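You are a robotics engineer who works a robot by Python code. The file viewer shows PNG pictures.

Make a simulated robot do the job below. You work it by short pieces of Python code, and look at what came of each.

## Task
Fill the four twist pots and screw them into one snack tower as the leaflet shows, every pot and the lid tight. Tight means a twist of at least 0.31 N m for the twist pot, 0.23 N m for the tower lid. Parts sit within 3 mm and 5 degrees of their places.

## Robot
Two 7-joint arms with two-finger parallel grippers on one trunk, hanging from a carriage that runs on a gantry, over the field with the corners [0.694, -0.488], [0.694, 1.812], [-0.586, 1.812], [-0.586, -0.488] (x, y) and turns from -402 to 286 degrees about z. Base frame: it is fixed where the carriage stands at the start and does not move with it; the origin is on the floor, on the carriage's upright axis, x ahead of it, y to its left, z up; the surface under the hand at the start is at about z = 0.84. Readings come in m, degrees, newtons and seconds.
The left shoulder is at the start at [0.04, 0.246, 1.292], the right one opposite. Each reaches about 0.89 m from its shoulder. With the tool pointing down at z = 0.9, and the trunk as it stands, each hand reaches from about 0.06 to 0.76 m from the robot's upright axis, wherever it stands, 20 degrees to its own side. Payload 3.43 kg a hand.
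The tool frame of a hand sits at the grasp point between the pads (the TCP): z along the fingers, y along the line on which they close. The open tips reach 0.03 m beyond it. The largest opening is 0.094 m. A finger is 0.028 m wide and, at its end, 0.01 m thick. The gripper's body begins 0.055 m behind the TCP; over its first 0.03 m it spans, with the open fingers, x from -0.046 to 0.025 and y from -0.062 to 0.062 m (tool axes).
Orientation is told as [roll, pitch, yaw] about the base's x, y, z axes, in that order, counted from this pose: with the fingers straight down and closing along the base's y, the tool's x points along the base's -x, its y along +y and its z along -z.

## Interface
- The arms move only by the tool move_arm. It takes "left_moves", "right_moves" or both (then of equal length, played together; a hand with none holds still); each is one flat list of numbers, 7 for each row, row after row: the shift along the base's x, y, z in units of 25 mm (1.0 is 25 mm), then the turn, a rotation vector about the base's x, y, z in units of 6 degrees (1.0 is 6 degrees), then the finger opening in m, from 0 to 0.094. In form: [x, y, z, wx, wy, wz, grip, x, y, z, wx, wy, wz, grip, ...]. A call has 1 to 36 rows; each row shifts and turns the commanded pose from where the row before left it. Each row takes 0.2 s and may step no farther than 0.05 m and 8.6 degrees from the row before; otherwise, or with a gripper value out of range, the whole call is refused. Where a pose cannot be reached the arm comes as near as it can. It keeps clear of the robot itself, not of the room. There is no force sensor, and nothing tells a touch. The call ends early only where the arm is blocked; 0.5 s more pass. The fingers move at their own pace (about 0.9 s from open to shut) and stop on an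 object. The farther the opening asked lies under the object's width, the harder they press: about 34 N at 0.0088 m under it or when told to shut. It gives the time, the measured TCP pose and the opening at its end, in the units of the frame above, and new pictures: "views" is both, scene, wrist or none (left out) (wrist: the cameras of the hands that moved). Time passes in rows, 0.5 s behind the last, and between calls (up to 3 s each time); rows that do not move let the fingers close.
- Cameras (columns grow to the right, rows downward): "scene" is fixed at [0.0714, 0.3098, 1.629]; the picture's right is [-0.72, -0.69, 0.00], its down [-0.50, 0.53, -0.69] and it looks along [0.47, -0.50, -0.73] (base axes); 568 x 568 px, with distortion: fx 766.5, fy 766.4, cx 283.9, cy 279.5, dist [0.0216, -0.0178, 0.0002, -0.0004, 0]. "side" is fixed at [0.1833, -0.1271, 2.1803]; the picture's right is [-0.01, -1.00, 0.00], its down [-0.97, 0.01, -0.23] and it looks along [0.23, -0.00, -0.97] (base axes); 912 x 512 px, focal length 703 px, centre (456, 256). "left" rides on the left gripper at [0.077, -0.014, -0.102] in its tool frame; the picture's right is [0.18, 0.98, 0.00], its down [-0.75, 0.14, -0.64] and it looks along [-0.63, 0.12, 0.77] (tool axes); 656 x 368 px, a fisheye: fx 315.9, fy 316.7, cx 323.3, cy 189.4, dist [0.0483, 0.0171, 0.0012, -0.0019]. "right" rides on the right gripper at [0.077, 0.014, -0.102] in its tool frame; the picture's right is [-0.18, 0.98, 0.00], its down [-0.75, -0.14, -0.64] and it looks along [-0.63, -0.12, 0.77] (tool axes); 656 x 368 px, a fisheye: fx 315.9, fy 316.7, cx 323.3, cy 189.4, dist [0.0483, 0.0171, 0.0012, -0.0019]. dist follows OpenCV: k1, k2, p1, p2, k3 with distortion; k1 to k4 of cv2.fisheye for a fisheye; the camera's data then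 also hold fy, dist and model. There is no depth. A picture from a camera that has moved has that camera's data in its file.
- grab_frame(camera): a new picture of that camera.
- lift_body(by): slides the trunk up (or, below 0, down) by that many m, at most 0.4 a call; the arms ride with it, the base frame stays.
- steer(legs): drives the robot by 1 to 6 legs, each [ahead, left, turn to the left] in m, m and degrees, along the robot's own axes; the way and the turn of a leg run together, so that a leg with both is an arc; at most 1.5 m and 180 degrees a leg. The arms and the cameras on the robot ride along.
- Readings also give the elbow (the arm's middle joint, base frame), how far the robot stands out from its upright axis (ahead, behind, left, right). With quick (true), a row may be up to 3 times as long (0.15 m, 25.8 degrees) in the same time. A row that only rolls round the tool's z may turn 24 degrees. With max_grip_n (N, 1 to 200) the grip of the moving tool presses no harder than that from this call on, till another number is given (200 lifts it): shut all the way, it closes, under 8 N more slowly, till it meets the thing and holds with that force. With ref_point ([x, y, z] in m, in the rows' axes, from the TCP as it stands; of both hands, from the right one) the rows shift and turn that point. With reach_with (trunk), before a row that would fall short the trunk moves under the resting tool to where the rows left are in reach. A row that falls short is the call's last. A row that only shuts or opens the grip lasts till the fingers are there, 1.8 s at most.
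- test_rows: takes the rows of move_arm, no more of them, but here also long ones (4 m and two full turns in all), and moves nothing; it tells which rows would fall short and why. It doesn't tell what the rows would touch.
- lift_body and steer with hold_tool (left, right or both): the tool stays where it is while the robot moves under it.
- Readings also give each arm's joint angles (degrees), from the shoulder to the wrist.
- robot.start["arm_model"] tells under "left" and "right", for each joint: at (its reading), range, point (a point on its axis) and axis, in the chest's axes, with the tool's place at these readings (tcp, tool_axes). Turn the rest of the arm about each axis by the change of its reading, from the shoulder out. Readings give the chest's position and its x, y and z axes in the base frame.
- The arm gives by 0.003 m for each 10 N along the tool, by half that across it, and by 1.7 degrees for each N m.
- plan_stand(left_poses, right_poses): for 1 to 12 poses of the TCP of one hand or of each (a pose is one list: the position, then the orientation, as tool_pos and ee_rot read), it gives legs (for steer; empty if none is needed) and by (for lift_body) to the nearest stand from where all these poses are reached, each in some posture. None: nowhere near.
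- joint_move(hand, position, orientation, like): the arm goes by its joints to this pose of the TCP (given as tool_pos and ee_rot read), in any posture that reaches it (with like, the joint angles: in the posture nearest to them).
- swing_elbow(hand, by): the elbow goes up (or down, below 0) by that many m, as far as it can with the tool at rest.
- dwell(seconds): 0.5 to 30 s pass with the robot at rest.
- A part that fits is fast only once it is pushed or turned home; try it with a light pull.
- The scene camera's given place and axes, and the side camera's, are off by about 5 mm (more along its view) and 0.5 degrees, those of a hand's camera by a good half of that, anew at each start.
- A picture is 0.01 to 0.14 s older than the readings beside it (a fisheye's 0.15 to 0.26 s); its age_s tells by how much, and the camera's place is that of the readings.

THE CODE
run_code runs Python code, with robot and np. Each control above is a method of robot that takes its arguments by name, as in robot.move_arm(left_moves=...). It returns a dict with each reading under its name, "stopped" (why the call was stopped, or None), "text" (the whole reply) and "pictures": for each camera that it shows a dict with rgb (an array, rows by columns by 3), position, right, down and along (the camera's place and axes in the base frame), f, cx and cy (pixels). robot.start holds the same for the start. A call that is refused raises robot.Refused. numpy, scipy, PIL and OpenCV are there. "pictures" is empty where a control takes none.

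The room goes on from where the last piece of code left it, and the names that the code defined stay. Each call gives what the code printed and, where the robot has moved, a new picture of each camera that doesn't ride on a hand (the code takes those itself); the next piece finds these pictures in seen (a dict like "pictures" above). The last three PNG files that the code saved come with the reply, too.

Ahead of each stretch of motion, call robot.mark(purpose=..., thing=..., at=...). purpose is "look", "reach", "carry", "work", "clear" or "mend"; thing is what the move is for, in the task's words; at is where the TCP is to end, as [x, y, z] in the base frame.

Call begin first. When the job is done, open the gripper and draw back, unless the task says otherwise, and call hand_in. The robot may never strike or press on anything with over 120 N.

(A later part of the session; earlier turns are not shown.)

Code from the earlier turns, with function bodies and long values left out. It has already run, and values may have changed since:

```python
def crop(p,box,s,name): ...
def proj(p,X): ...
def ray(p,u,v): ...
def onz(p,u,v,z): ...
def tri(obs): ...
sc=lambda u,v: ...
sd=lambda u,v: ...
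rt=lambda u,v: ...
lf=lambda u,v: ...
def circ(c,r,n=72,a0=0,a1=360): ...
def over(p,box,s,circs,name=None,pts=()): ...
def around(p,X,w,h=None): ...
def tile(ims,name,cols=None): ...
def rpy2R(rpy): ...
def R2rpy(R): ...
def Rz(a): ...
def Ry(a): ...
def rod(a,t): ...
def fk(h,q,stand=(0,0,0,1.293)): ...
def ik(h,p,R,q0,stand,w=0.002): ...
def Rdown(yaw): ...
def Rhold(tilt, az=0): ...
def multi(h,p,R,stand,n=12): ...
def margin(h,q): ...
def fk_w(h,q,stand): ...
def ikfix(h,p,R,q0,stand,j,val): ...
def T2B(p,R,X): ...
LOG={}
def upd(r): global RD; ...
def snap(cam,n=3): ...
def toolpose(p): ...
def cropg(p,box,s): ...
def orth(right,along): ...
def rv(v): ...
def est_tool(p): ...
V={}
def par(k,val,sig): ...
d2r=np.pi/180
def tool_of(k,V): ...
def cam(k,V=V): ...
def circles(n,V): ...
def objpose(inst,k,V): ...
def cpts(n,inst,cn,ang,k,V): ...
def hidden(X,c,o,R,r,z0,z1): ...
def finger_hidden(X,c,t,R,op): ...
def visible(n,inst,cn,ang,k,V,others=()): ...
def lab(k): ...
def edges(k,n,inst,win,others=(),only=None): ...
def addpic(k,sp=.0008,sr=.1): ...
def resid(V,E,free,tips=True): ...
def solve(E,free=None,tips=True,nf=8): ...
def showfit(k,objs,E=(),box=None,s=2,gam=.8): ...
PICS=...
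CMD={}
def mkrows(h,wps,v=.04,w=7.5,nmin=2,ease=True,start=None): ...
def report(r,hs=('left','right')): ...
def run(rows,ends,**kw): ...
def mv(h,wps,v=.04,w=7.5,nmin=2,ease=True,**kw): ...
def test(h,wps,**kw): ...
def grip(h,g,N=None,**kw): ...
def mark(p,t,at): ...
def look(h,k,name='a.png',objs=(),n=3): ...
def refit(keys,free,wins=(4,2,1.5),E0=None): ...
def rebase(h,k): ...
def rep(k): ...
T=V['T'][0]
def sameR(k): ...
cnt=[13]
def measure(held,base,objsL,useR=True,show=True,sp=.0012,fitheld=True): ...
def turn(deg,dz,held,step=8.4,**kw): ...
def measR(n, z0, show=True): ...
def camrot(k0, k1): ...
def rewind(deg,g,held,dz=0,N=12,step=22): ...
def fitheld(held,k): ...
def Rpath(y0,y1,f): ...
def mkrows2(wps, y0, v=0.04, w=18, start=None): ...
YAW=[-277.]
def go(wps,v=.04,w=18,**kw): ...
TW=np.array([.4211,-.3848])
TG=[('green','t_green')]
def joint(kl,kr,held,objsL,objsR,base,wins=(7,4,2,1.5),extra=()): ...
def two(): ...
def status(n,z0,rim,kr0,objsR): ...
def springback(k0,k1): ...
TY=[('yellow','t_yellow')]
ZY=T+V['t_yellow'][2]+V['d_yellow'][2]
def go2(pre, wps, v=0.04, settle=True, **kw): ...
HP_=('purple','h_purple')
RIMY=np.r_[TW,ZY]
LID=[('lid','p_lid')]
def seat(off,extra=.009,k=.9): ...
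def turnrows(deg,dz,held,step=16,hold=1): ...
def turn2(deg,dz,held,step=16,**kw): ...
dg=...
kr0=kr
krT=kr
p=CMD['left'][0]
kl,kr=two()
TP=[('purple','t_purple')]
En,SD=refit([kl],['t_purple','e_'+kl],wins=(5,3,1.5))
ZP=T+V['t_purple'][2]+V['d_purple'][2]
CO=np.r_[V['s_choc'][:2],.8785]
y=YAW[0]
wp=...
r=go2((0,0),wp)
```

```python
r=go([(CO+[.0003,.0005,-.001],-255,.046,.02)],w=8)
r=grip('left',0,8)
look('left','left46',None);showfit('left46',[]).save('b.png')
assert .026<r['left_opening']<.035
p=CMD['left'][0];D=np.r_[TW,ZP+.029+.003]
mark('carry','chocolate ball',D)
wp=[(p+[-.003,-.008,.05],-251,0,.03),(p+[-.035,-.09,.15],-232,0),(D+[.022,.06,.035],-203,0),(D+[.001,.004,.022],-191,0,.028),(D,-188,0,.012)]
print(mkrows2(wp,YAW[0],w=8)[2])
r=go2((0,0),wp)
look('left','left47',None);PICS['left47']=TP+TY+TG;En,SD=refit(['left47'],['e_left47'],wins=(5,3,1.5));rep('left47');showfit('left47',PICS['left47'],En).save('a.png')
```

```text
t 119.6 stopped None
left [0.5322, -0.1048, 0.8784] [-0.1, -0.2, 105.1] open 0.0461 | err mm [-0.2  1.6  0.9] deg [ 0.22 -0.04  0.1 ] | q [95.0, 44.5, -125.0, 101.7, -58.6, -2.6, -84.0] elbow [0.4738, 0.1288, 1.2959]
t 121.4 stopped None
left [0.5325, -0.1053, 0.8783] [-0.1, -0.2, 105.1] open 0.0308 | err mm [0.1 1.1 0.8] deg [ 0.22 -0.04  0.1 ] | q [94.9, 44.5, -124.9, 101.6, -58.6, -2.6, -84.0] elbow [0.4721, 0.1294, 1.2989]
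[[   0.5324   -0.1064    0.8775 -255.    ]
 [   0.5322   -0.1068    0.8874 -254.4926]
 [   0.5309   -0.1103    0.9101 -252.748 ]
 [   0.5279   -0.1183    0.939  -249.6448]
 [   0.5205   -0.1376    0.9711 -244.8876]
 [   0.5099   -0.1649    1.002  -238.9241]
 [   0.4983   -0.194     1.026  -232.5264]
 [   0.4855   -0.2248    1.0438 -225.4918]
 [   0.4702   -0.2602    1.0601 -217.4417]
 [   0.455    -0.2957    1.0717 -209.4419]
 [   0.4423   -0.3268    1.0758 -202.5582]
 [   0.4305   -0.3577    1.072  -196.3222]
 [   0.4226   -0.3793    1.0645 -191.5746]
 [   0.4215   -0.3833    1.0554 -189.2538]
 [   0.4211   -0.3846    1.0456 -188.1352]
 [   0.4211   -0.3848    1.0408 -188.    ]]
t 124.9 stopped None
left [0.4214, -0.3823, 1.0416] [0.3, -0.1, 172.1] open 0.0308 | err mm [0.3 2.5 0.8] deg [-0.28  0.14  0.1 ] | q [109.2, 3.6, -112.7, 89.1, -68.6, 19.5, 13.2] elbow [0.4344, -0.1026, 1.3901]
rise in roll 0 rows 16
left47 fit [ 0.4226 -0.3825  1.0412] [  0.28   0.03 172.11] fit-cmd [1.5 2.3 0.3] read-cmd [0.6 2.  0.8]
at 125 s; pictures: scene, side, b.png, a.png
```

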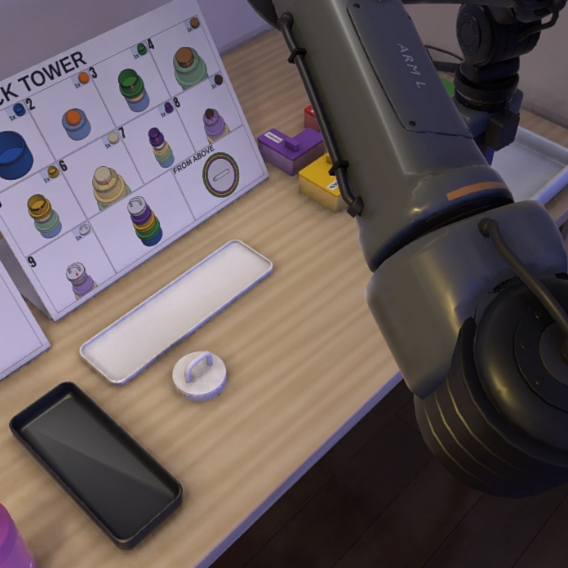

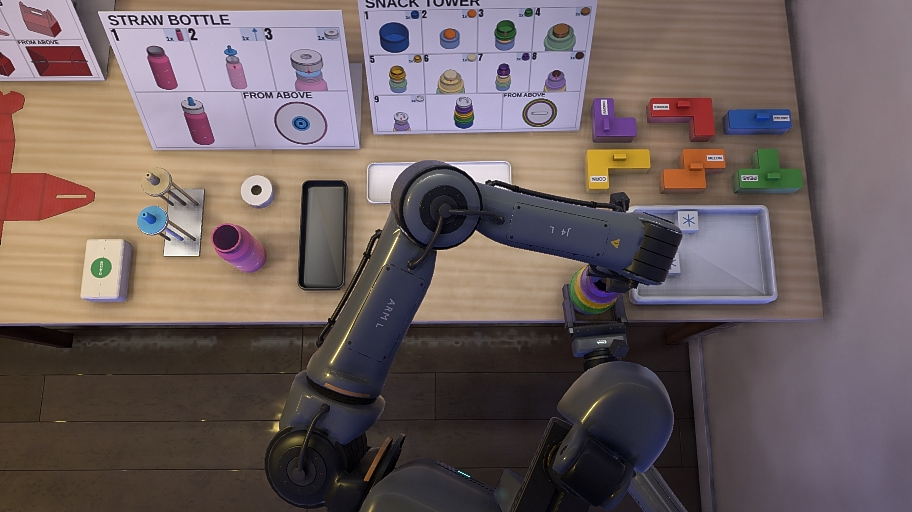

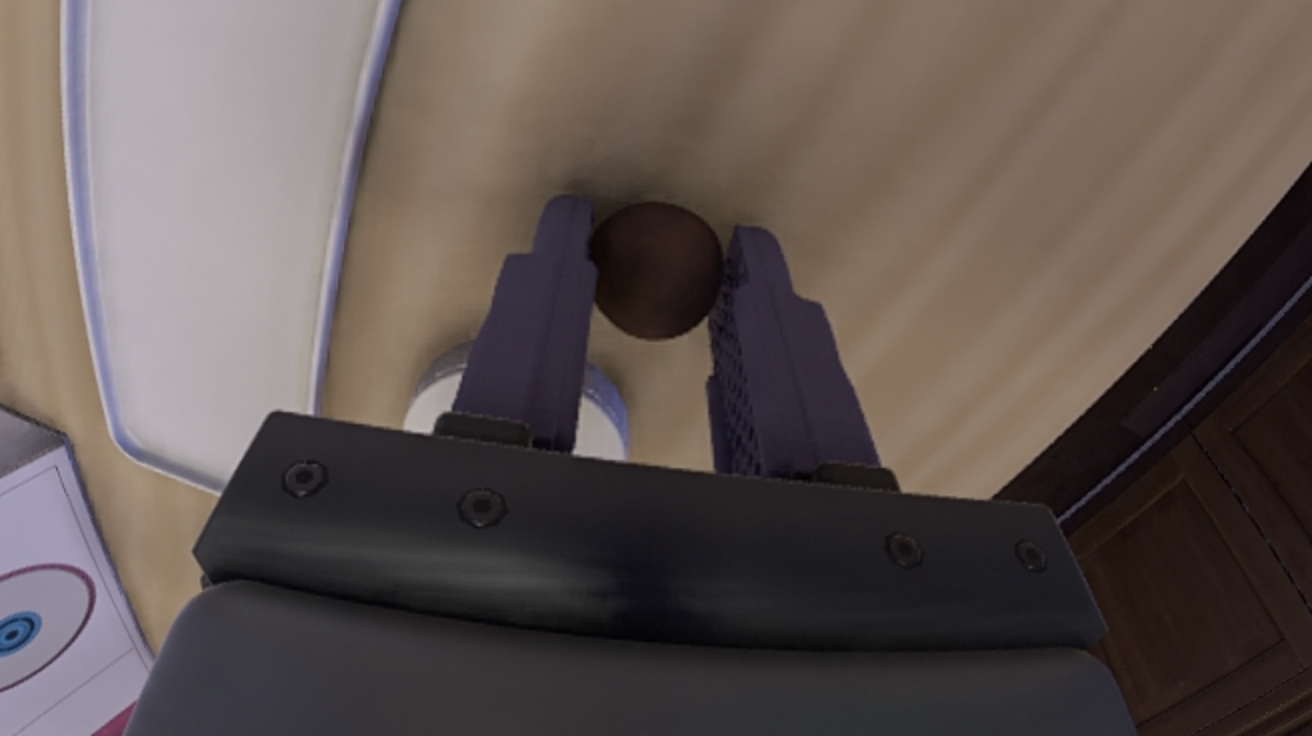

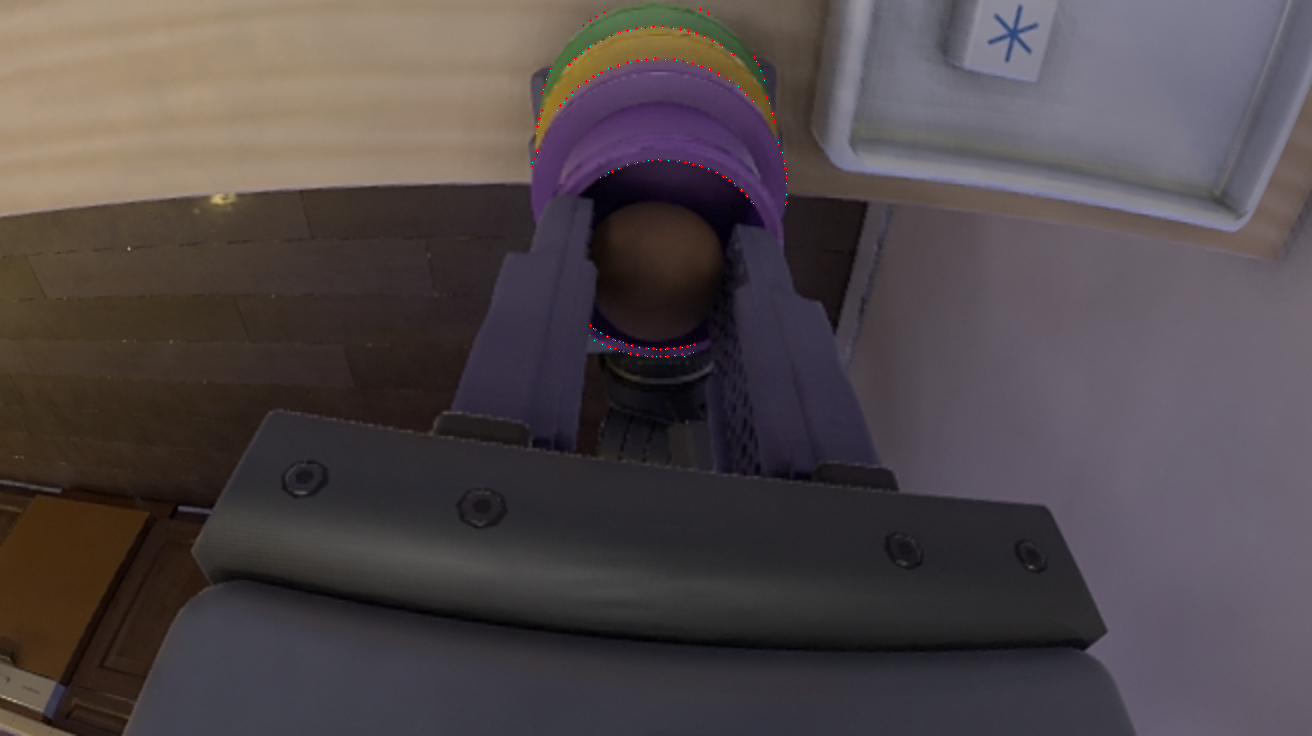

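```python
mark('clear','chocolate ball',CMD['left'][0])
r=grip('left',.044)
look('left','left48',None);showfit('left48',[],[],(200,0,460,230),4,.5).save('b.png')
p=CMD['left'][0];LP=np.r_[V['p_lid'],T+.0035+.029]
mark('reach','tower lid',LP)
wp=[(p+[.003,.01,.015],-185,.048,.018),(p+[.035,.10,.012],-168,.065,.038),(LP+[-.018,-.055,.11],-132,.084),(LP+[0,0,.05],-122,.084,.03)]
print(mkrows2(wp,YAW[0],w=8)[2])
r=go2((0,0),wp)
for c in('scene','side'): LOG[c+'49']=snap(c,3)
look('left','left49',None);PICS['left49']=LID;En,SD=refit(['left49'],['e_left49'],wins=(5,3,1.5));rep('left49');showfit('left49',PICS['left49'],En).save('a.png')
crop(LOG['side49'],(555,245,645,335),8,'c.png')
```

```text
t 125.7 stopped None
left [0.4214, -0.3823, 1.0415] [0.3, -0.1, 172.1] open 0.0437 | err mm [0.3 2.5 0.7] deg [-0.28  0.14  0.1 ] | q [109.2, 3.6, -112.7, 89.1, -68.6, 19.5, 13.2] elbow [0.4344, -0.1026, 1.3901]
[[   0.4211   -0.3848    1.0408 -188.    ]
 [   0.4216   -0.3829    1.0476 -187.2409]
 [   0.4245   -0.3734    1.0558 -184.6319]
 [   0.4345   -0.3448    1.0552 -178.8913]
 [   0.4491   -0.3045    1.0538 -171.5996]
 [   0.462    -0.268     1.0513 -164.8904]
 [   0.4752   -0.2311    1.0441 -158.0821]
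 [   0.4886   -0.1933    1.0328 -151.1702]
 [   0.5015   -0.1566    1.0186 -144.4894]
 [   0.5133   -0.1229    1.0026 -138.3745]
 [   0.5232   -0.0942    0.9863 -133.1601]
 [   0.5309   -0.0711    0.9691 -128.9475]
 [   0.5374   -0.0513    0.9485 -125.3448]
 [   0.5417   -0.0379    0.9303 -122.9227]
 [   0.5433   -0.0328    0.9221 -122.    ]]
t 129.2 stopped None
left [0.5419, -0.0332, 0.9221] [0.0, 0.0, -121.8] open 0.0841 | err mm [-1.4 -0.4 -0. ] deg [0.  0.  0.2] | q [100.4, 58.4, -123.5, 107.4, -64.8, -1.8, 40.8] elbow [0.4446, 0.2049, 1.3132]
rise in roll 0 rows 15
left49 fit [ 0.5429 -0.0319  0.9218] [  -0.     -0.08 -121.84] fit-cmd [-0.3  0.9 -0.3] read-cmd [-0.6  0.4  0.1]
at 129 s; pictures: scene, side, b.png, a.png, c.png
```

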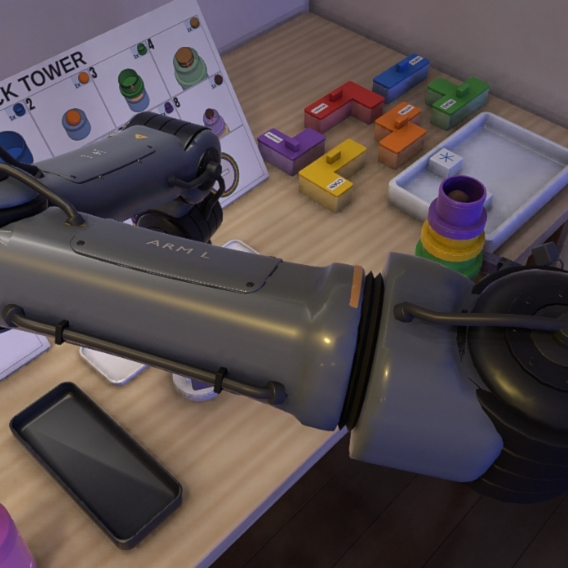

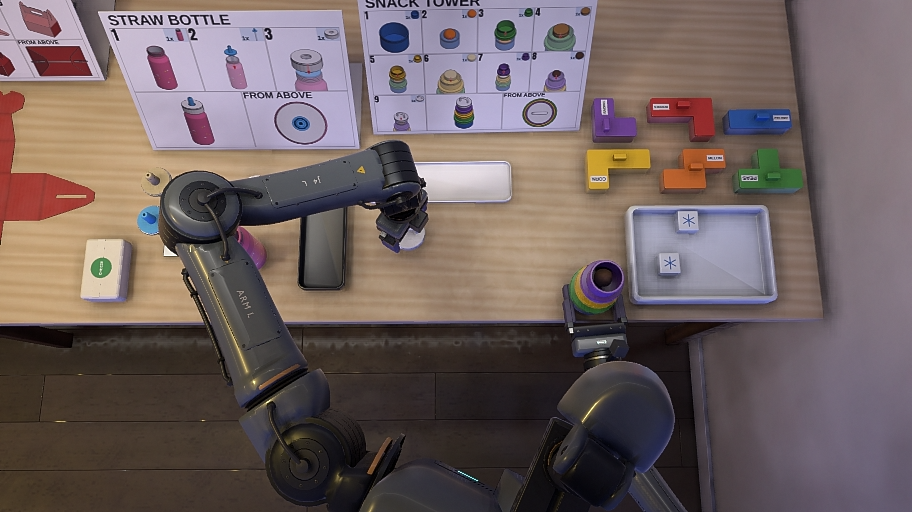

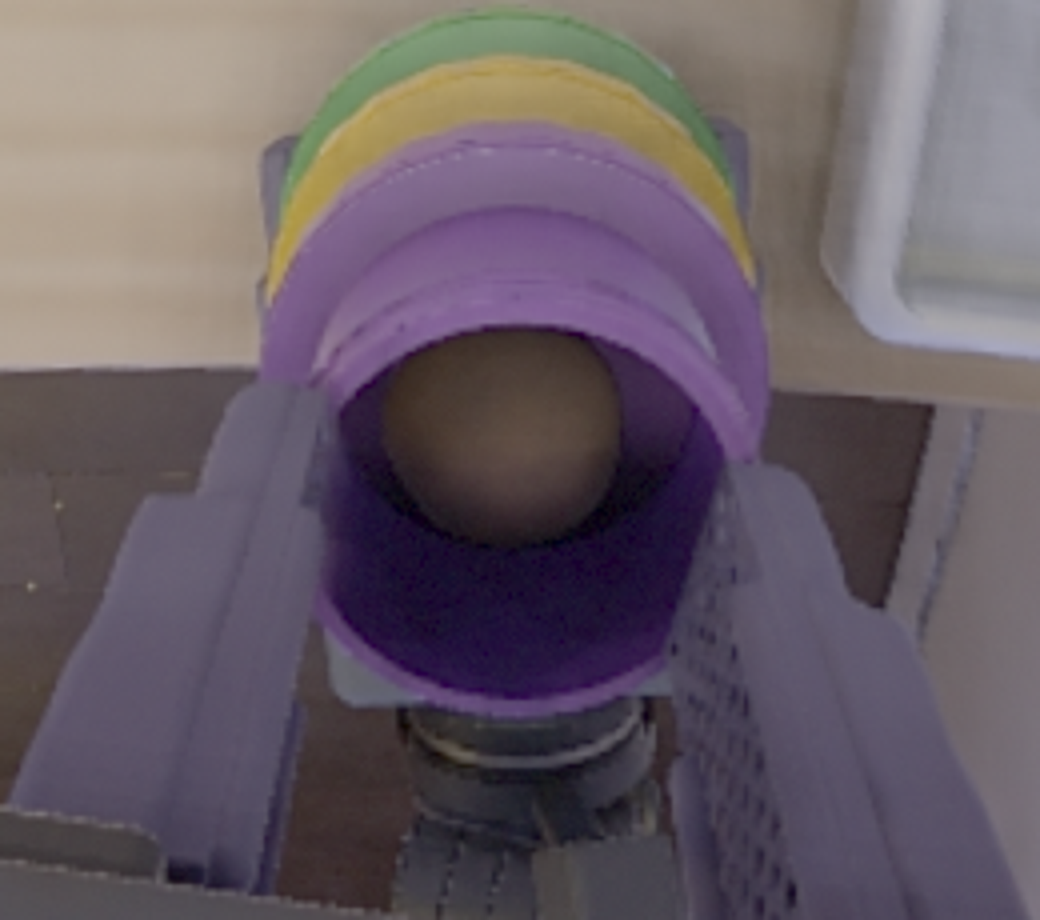

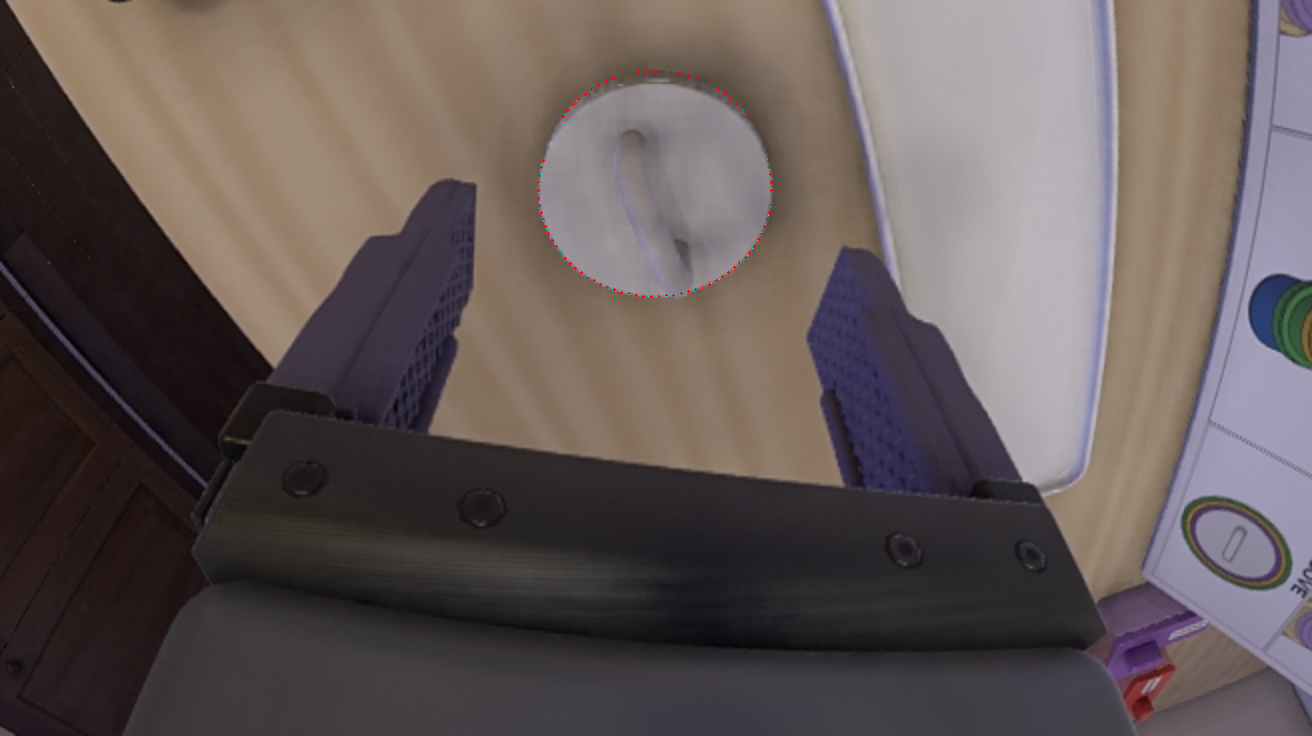

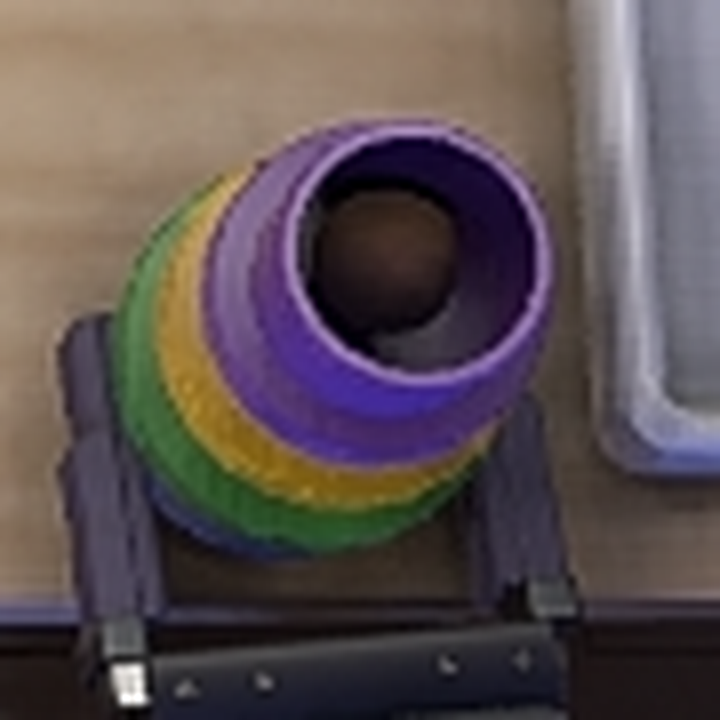

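```python
CMD['left'][0]=CMD['left'][0]+[-.0002,.0006,0]
r=go([(LP+[0,0,.015],-122,.081,.02),(LP,-122,.08,.01)],w=8)
r=grip('left',0,13)
look('left','left50',None)
par('h_lid',[0,0,LP[2]-T,0,0],[.003,.001,.002,.3*d2r,.3*d2r]);HL=('lid','h_lid')
En=fitheld(HL,'left50');showfit('left50',[HL],En).save('c.png')
assert .063<r['left_opening']<.07 and abs(V['h_lid'][0])<.004
par('h_lid',V['h_lid'],[.0005,.0003,.0005,.3*d2r,.3*d2r])
p=CMD['left'][0];Y0=-30
D=np.r_[TW,ZP+.0065+V['h_lid'][2]]-Rdown(Y0)@np.r_[V['h_lid'][:2],0]
mark('carry','tower lid',D-[0,0,.013])
wp=[(p+[-.003,-.008,.045],-116,0,.03),(p+[-.035,-.10,.15],-90,0),(D+[.024,.07,.026],-48,0),(D+[.002,.008,.016],Y0-4,0,.028),(D,Y0,0,.01)]
print(mkrows2(wp,YAW[0],w=8)[2])
r=go2((0,0),wp);print([l for l in r['text'].split('\n') if 'allow' in l])
cnt[0]=50;RIMP=np.r_[TW,ZP]
off,kl,kr=measure(HL,RIMP,TP+TY+TG,useR=False)
showfit(kl,PICS[kl],[],(200,0,460,230),4).save('b.png')
```

```text
t 130.9 stopped None
left [0.5421, -0.0334, 0.8728] [-0.1, -0.1, -121.8] open 0.0806 | err mm [-1.2 -0.6  0.7] deg [-0.03  0.14  0.2 ] | q [93.8, 56.1, -124.2, 102.9, -59.1, -4.4, 38.9] elbow [0.4518, 0.1904, 1.2912]
t 132.1 stopped None
left [0.5421, -0.0333, 0.8727] [-0.1, -0.1, -121.8] open 0.0663 | err mm [-1.2 -0.5  0.6] deg [-0.03  0.14  0.2 ] | q [93.8, 56.1, -124.2, 102.9, -59.1, -4.4, 38.9] elbow [0.4518, 0.1904, 1.2912]
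h_lid [-0.0008  0.0001  0.0334 -0.0001 -0.    ]
[[   0.5433   -0.0328    0.8721 -122.    ]
 [   0.5431   -0.0333    0.8819 -120.9512]
 [   0.5415   -0.0375    0.9043 -118.0117]
 [   0.538    -0.0472    0.9331 -113.1678]
 [   0.5307   -0.0682    0.965  -106.6804]
 [   0.5209   -0.0965    0.9953  -99.2378]
 [   0.5105   -0.1264    1.0184  -91.6541]
 [   0.5003   -0.1558    1.0333  -84.2269]
 [   0.4886   -0.1889    1.0469  -76.3494]
 [   0.4763   -0.224     1.0586  -68.3083]
 [   0.4639   -0.2591    1.0678  -60.4306]
 [   0.4522   -0.2921    1.0734  -53.0432]
 [   0.4418   -0.3216    1.0746  -46.4166]
 [   0.4309   -0.3519    1.0715  -39.9867]
 [   0.4231   -0.3739    1.0662  -34.8771]
 [   0.4212   -0.3811    1.0596  -31.9159]
 [   0.4204   -0.3841    1.0523  -30.3424]
 [   0.4203   -0.3845    1.0487  -30.    ]]
t 135.8 stopped None
left [0.4185, -0.3853, 1.0494] [0.0, -0.1, -30.1] open 0.0663 | err mm [-1.8 -0.8  0.7] deg [-0.05 -0.09 -0.1 ] | q [106.7, 4.2, -108.0, 88.1, -73.8, 17.2, 169.4] elbow [0.4373, -0.1035, 1.3783]
rise in roll 0 rows 18
["left joints allow a turn about the tool's z of: [360.0, 0.0]"]
left51 fit [ 0.4193 -0.3838  1.0495] [  0.08  -0.07 -30.05] fit-cmd [-1.   0.6  0.8] read-cmd [-1.4 -1.2  0.8]
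held [-0.0009  0.0002  0.0335 -0.0005 -0.0001] | base - rim mm [-0.85  0.71  7.16] axis [-0.0021 -0.0009  1.    ]
at 136 s; pictures: scene, side, c.png, a.png, b.png
```

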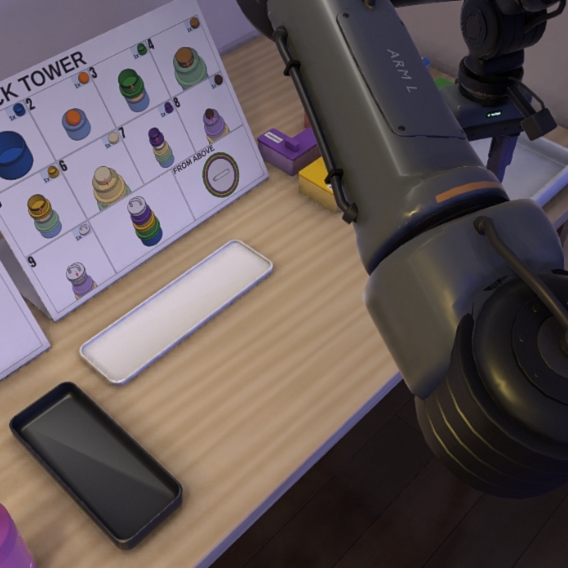

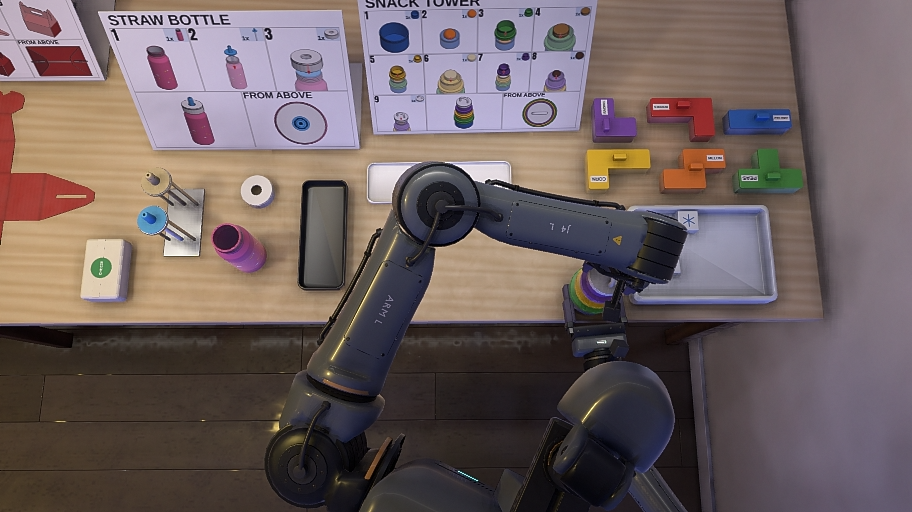

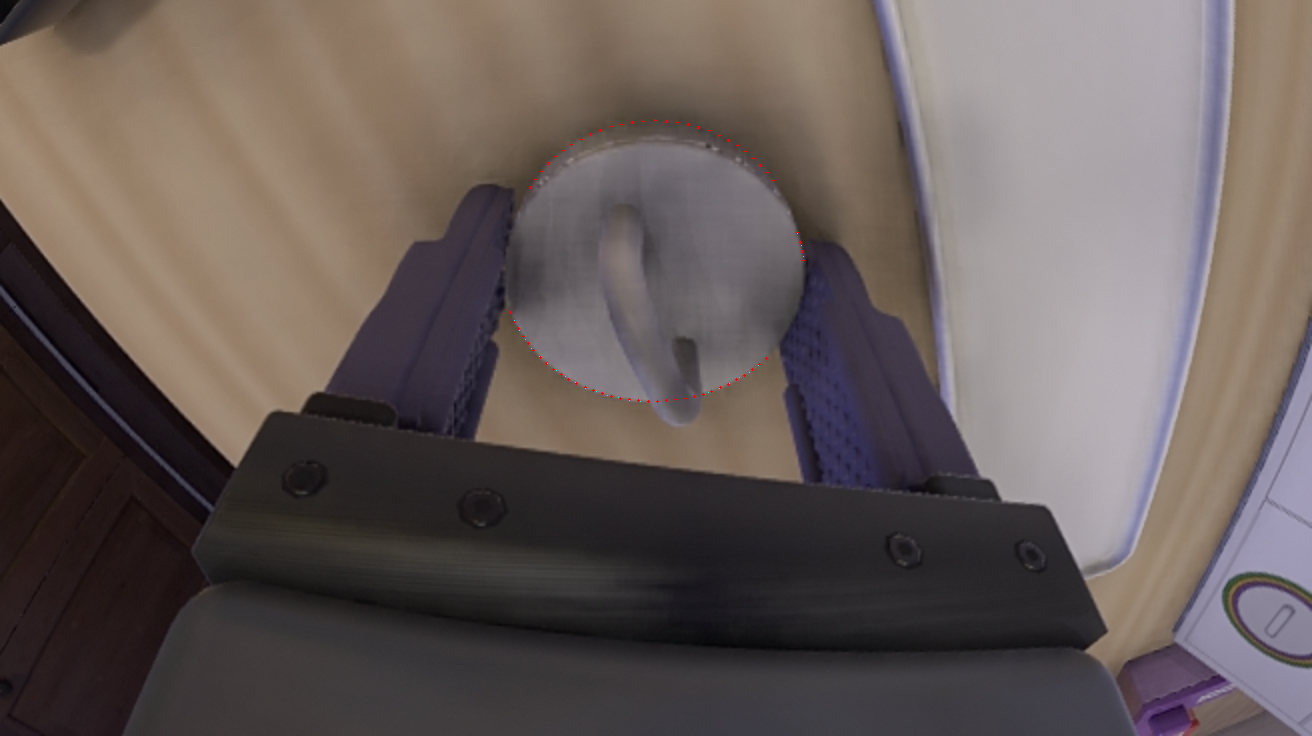

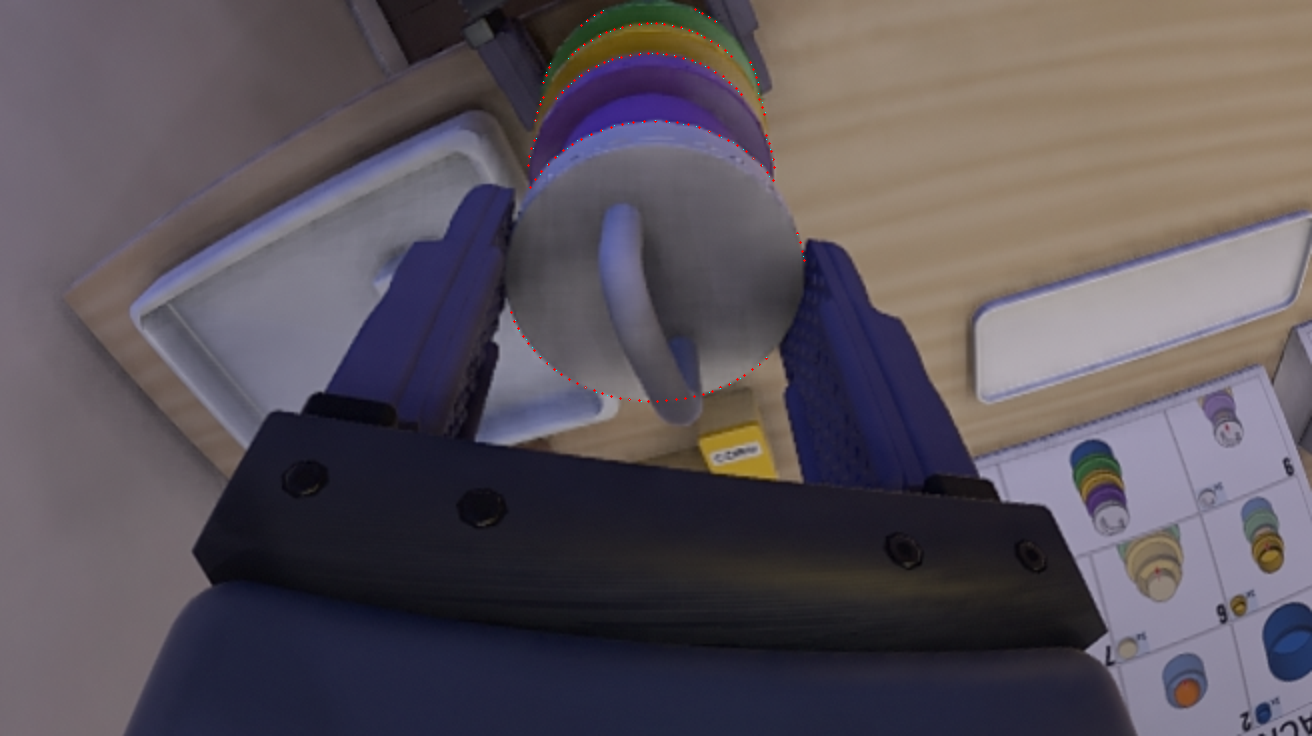

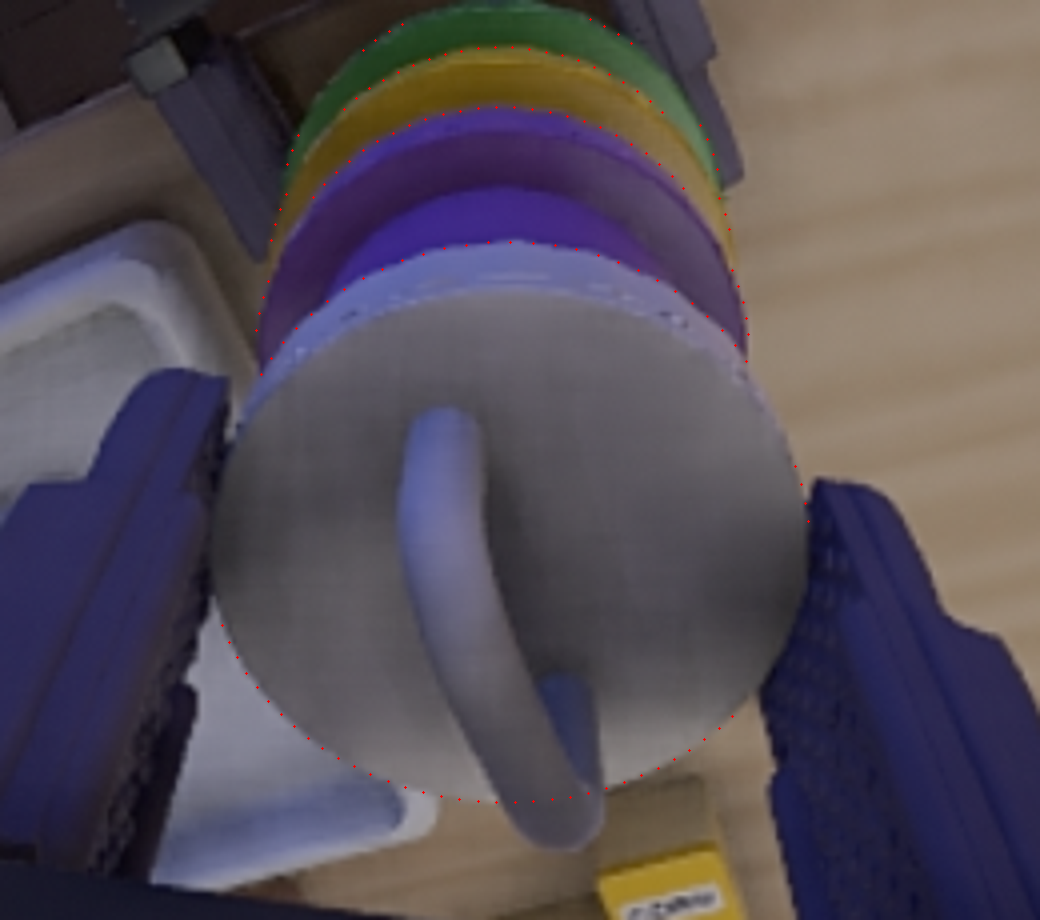

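```python
r=seat(off,extra=.0092,k=.8)
off,kl,kr=measure(HL,RIMP,TP+TY+TG,useR=False);kr0=kr;klL=kl
```

```text
t 136.9 stopped None
left [0.4204, -0.3864, 1.0347] [0.0, -0.1, -30.1] open 0.0663 | err mm [-0.6 -1.3  2.3] deg [-0.05 -0.09 -0.1 ] | q [105.1, 4.0, -108.8, 87.5, -72.9, 15.9, 169.0] elbow [0.4405, -0.1039, 1.371]
t 136.9 stopped None
right [0.4071, -0.3854, 0.8607] [-0.6, 84.8, -175.6] open 0.0813 | err mm [ 0.9  0.3 -0.6] deg [ 0.04  0.2  -0.  ] | q [7.1, 29.4, -63.3, 97.2, 30.5, -1.7, -155.0] elbow [-0.0834, -0.5473, 0.9855]
left52 fit [ 0.4202 -0.3845  1.0344] [ -0.06  -0.07 -30.11] fit-cmd [-0.8  0.5  2. ] read-cmd [-0.5 -0.3  2.3]
held [-0.0009  0.0002  0.0335 -0.0004  0.0001] | base - rim mm [-0.01 -0.01 -7.97] axis [-0.0005  0.0012  1.    ]
at 137 s; pictures: scene, side, a.png, b.png
```

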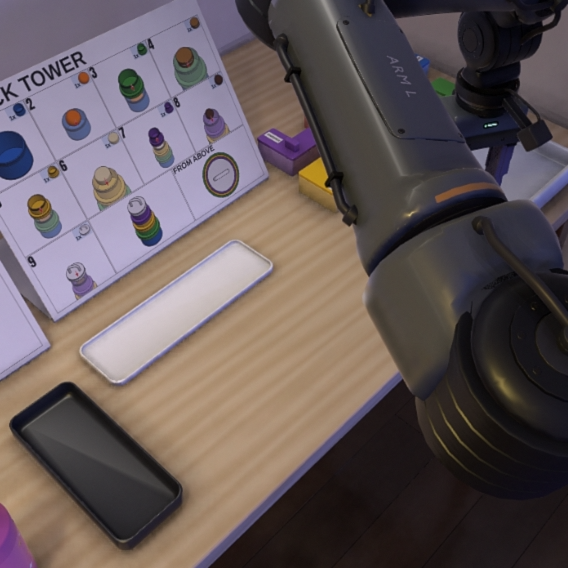

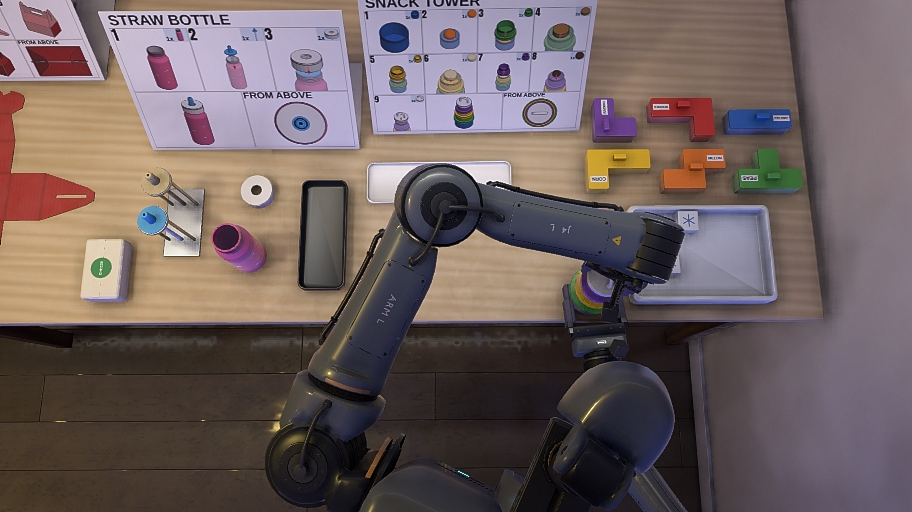

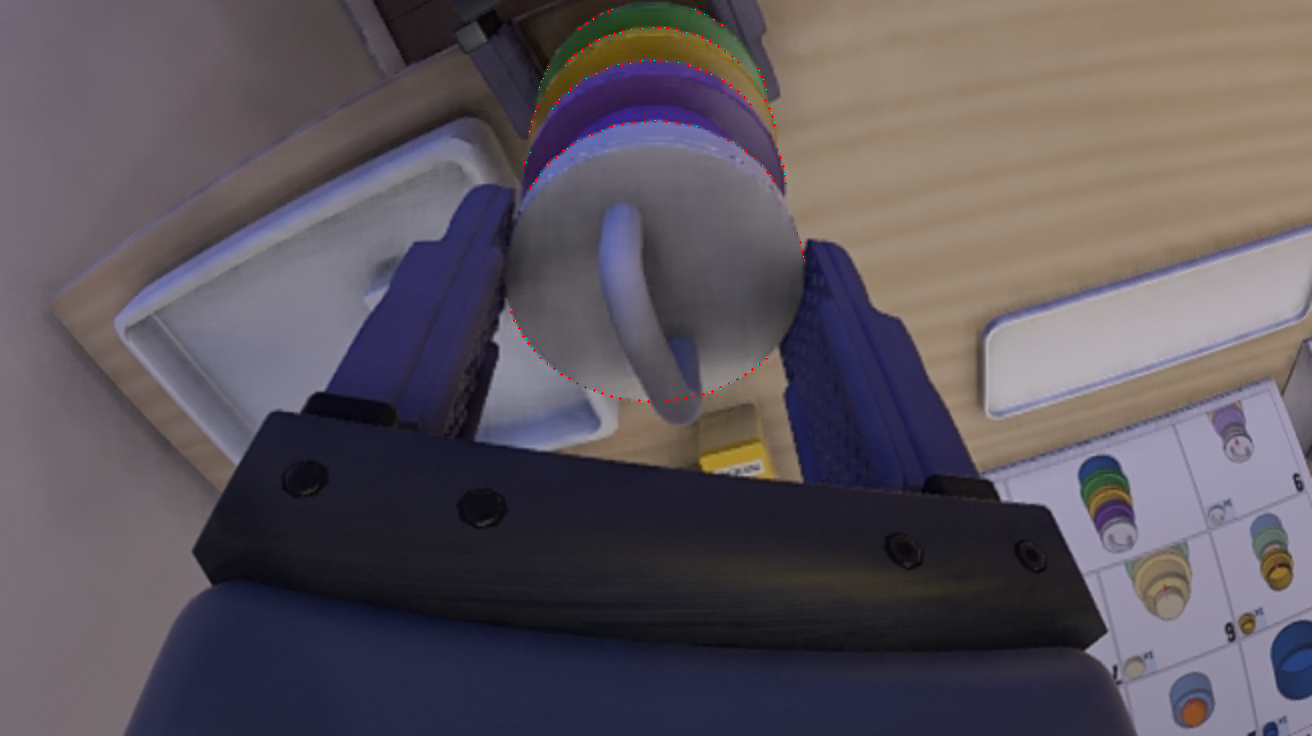

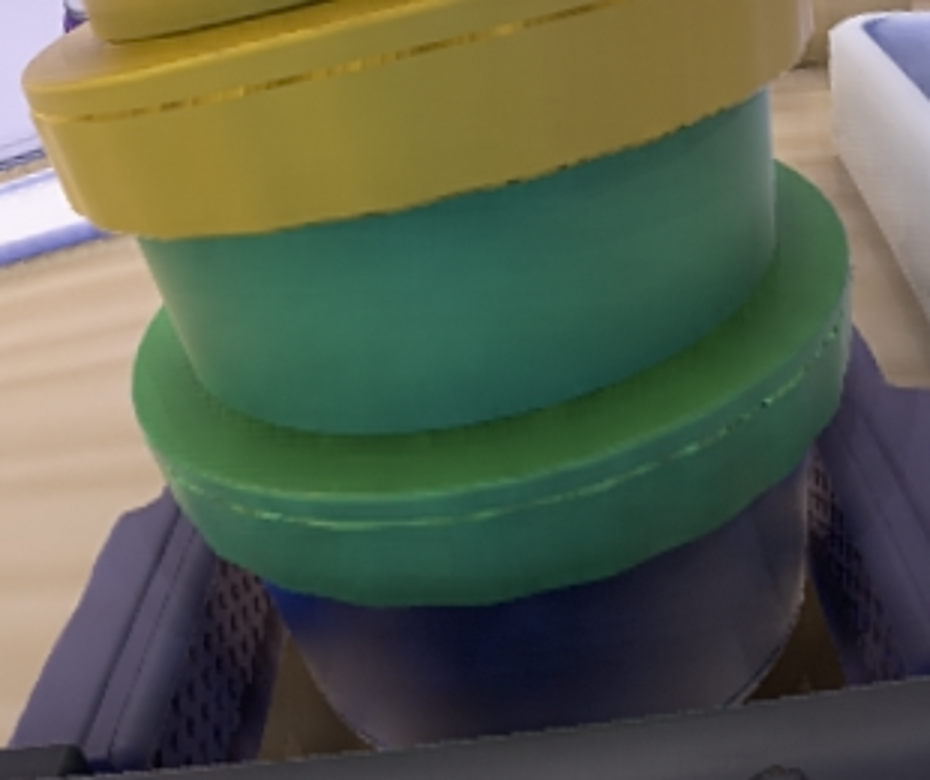

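```python
mark('work','tower lid',CMD['left'][0])
r=turn2(290,-.003,'h_lid')
off,kl,kr=measure(HL,RIMP,TP+TY+TG,useR=False);camrot(kr0,kr)
```

```text
t 141.2 stopped None
left [0.4206, -0.3865, 1.0314] [0.3, -0.1, 40.2] open 0.0663 | err mm [-0.8 -0.5  2. ] deg [0.29 0.12 0.2 ] | q [121.5, -4.7, -131.7, 92.2, -44.8, 30.0, -107.0] elbow [0.3917, -0.1329, 1.4498]
t 141.2 stopped None
right [0.4075, -0.3857, 0.8607] [-2.7, 84.9, -177.8] open 0.0813 | err mm [ 1.3  0.  -0.6] deg [ 0.23  0.11 -0.11] | q [7.1, 29.4, -63.2, 97.3, 30.6, -1.8, -154.9] elbow [-0.0845, -0.5496, 0.9847]
["left joints allow a turn about the tool's z of: [70.0, -290.0]"]
left53 fit [ 0.4207 -0.386   1.0314] [ 0.17 -0.13 40.12] fit-cmd [-0.6  0.1  2. ] read-cmd [-0.4 -0.7  1.9]
held [-0.0008  0.0002  0.0335 -0.0002  0.    ] | base - rim mm [  0.12  -0.29 -10.95] axis [ 0.0003 -0.0038  1.    ]
holder yaw by leaflet / tray (deg) [-0.131 -0.066]
at 141 s; pictures: scene, side, a.png, b.png
```

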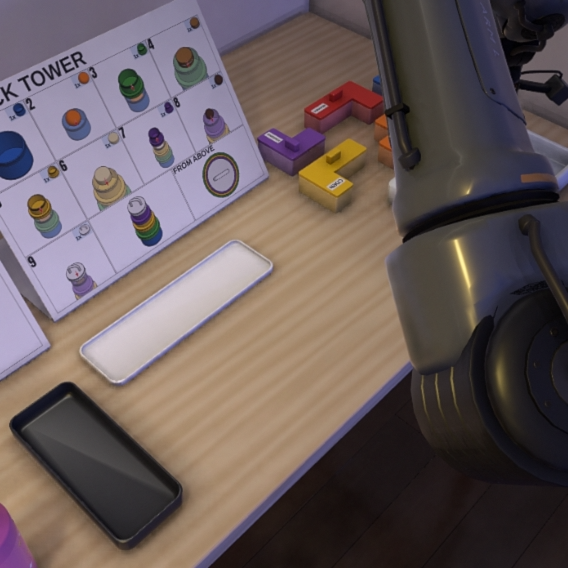

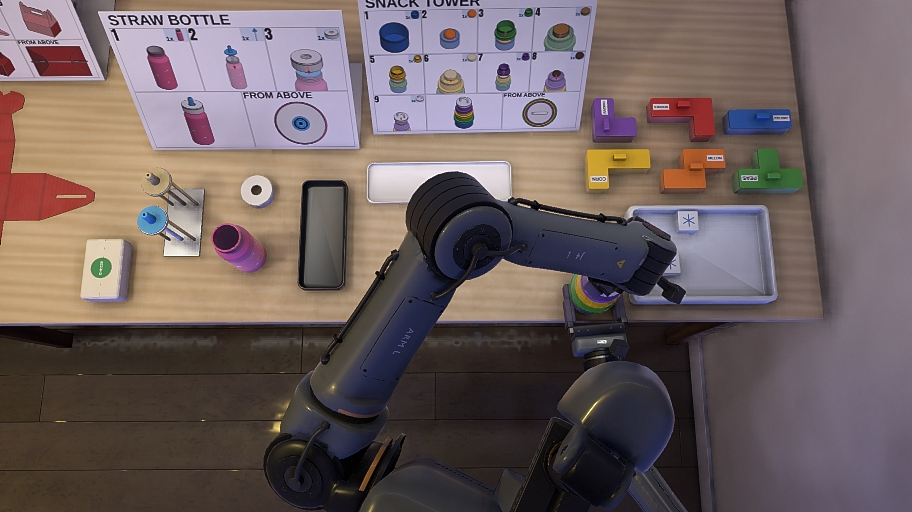

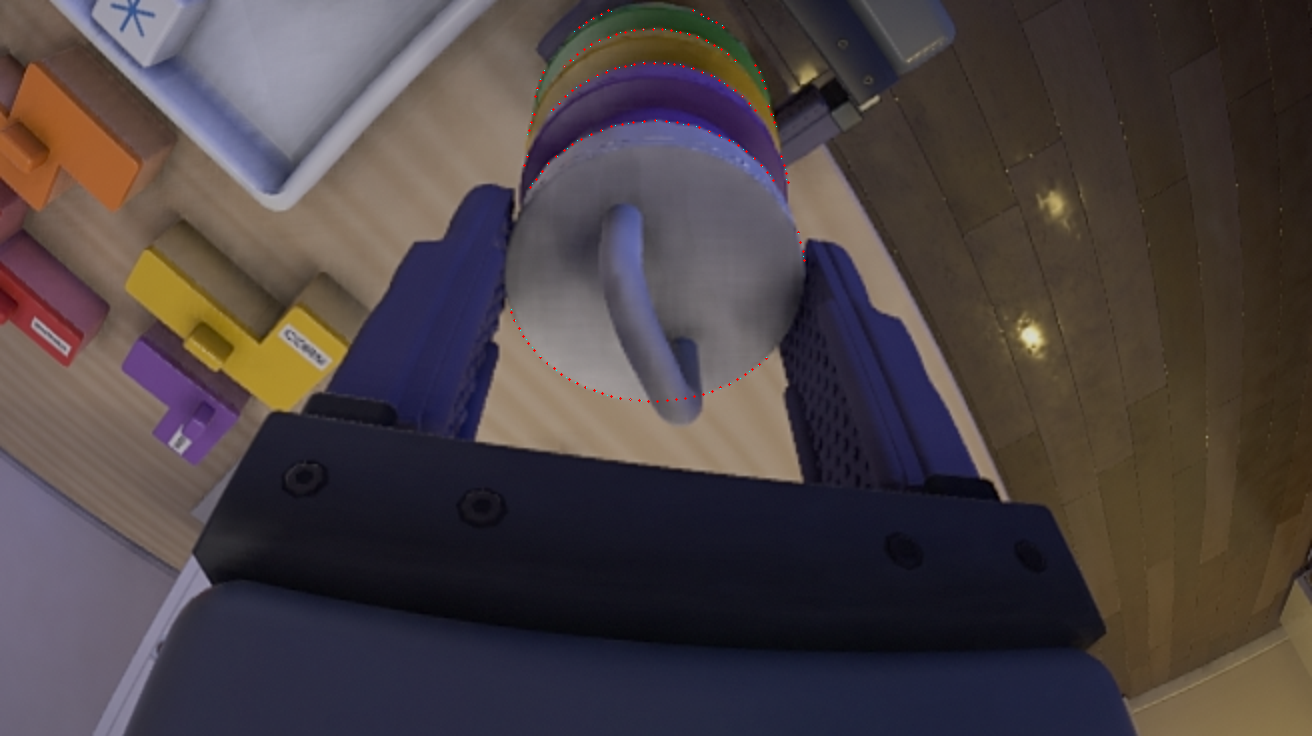

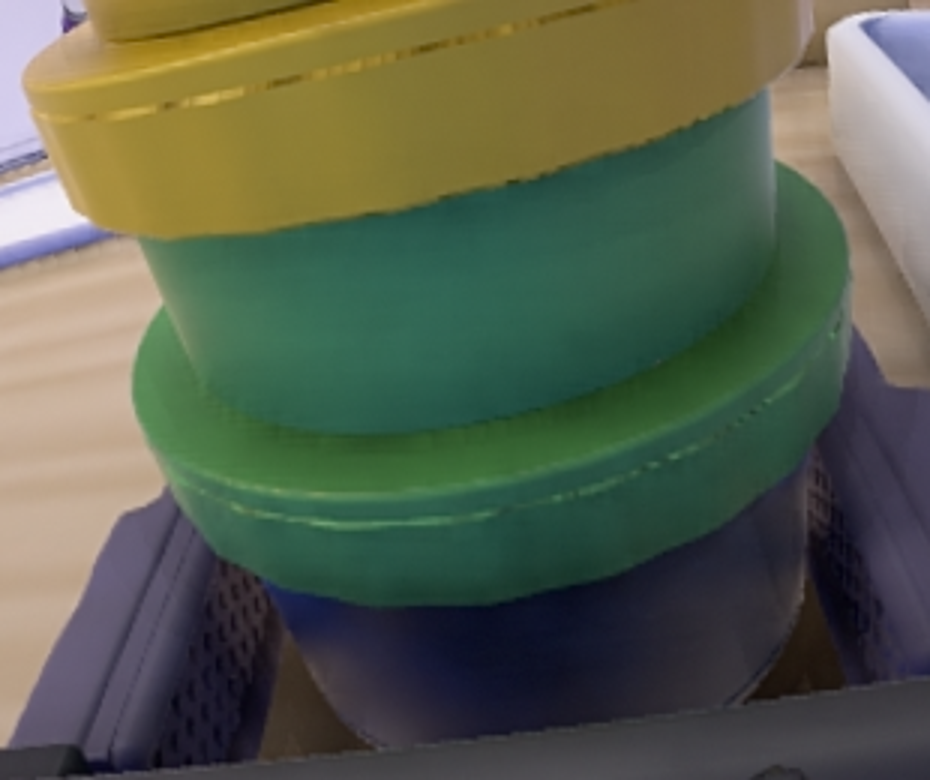

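```python
for dg in(73,71,69,67):
    tx=robot.test_rows(left_moves=[float(u) for u in turnrows(dg,-.0005,'h_lid',14)[0].ravel()])['text'];print(dg,tx)
    if 'every row' in tx: break
r=turn2(dg-2,-.0005,'h_lid',14)
off,kl,kr=measure(HL,RIMP,TP+TY+TG,useR=False);camrot(kr0,kr)
```

```text
73 every row is in reach
t 143.0 stopped None
left [0.4217, -0.3849, 1.0308] [0.0, -0.1, -30.5] open 0.0663 | err mm [0.7 0.2 1.9] deg [-0.05 -0.09  0.5 ] | q [125.6, -8.0, -138.1, 93.9, -34.7, 32.0, -172.3] elbow [0.3701, -0.1391, 1.4657]
t 143.0 stopped None
right [0.4077, -0.3855, 0.8606] [-0.7, 85.0, -176.3] open 0.0813 | err mm [ 1.5  0.2 -0.7] deg [ 0.06  0.   -0.6 ] | q [6.9, 28.9, -63.2, 97.0, 31.1, -1.9, -155.3] elbow [-0.0853, -0.5415, 0.9837]
["left joints allow a turn about the tool's z of: [0.0, -360.0]"]
left54 fit [ 0.4205 -0.3845  1.0299] [ -0.07  -0.08 -30.47] fit-cmd [-0.5  0.6  1.1] read-cmd [0.6 0.4 1.5]
held [-0.0008  0.0002  0.0335 -0.0001  0.0002] | base - rim mm [  0.2    0.01 -12.42] axis [-0.0004  0.0015  1.    ]
holder yaw by leaflet / tray (deg) [-0.613 -0.378]
at 143 s; pictures: scene, side, a.png, b.png
```

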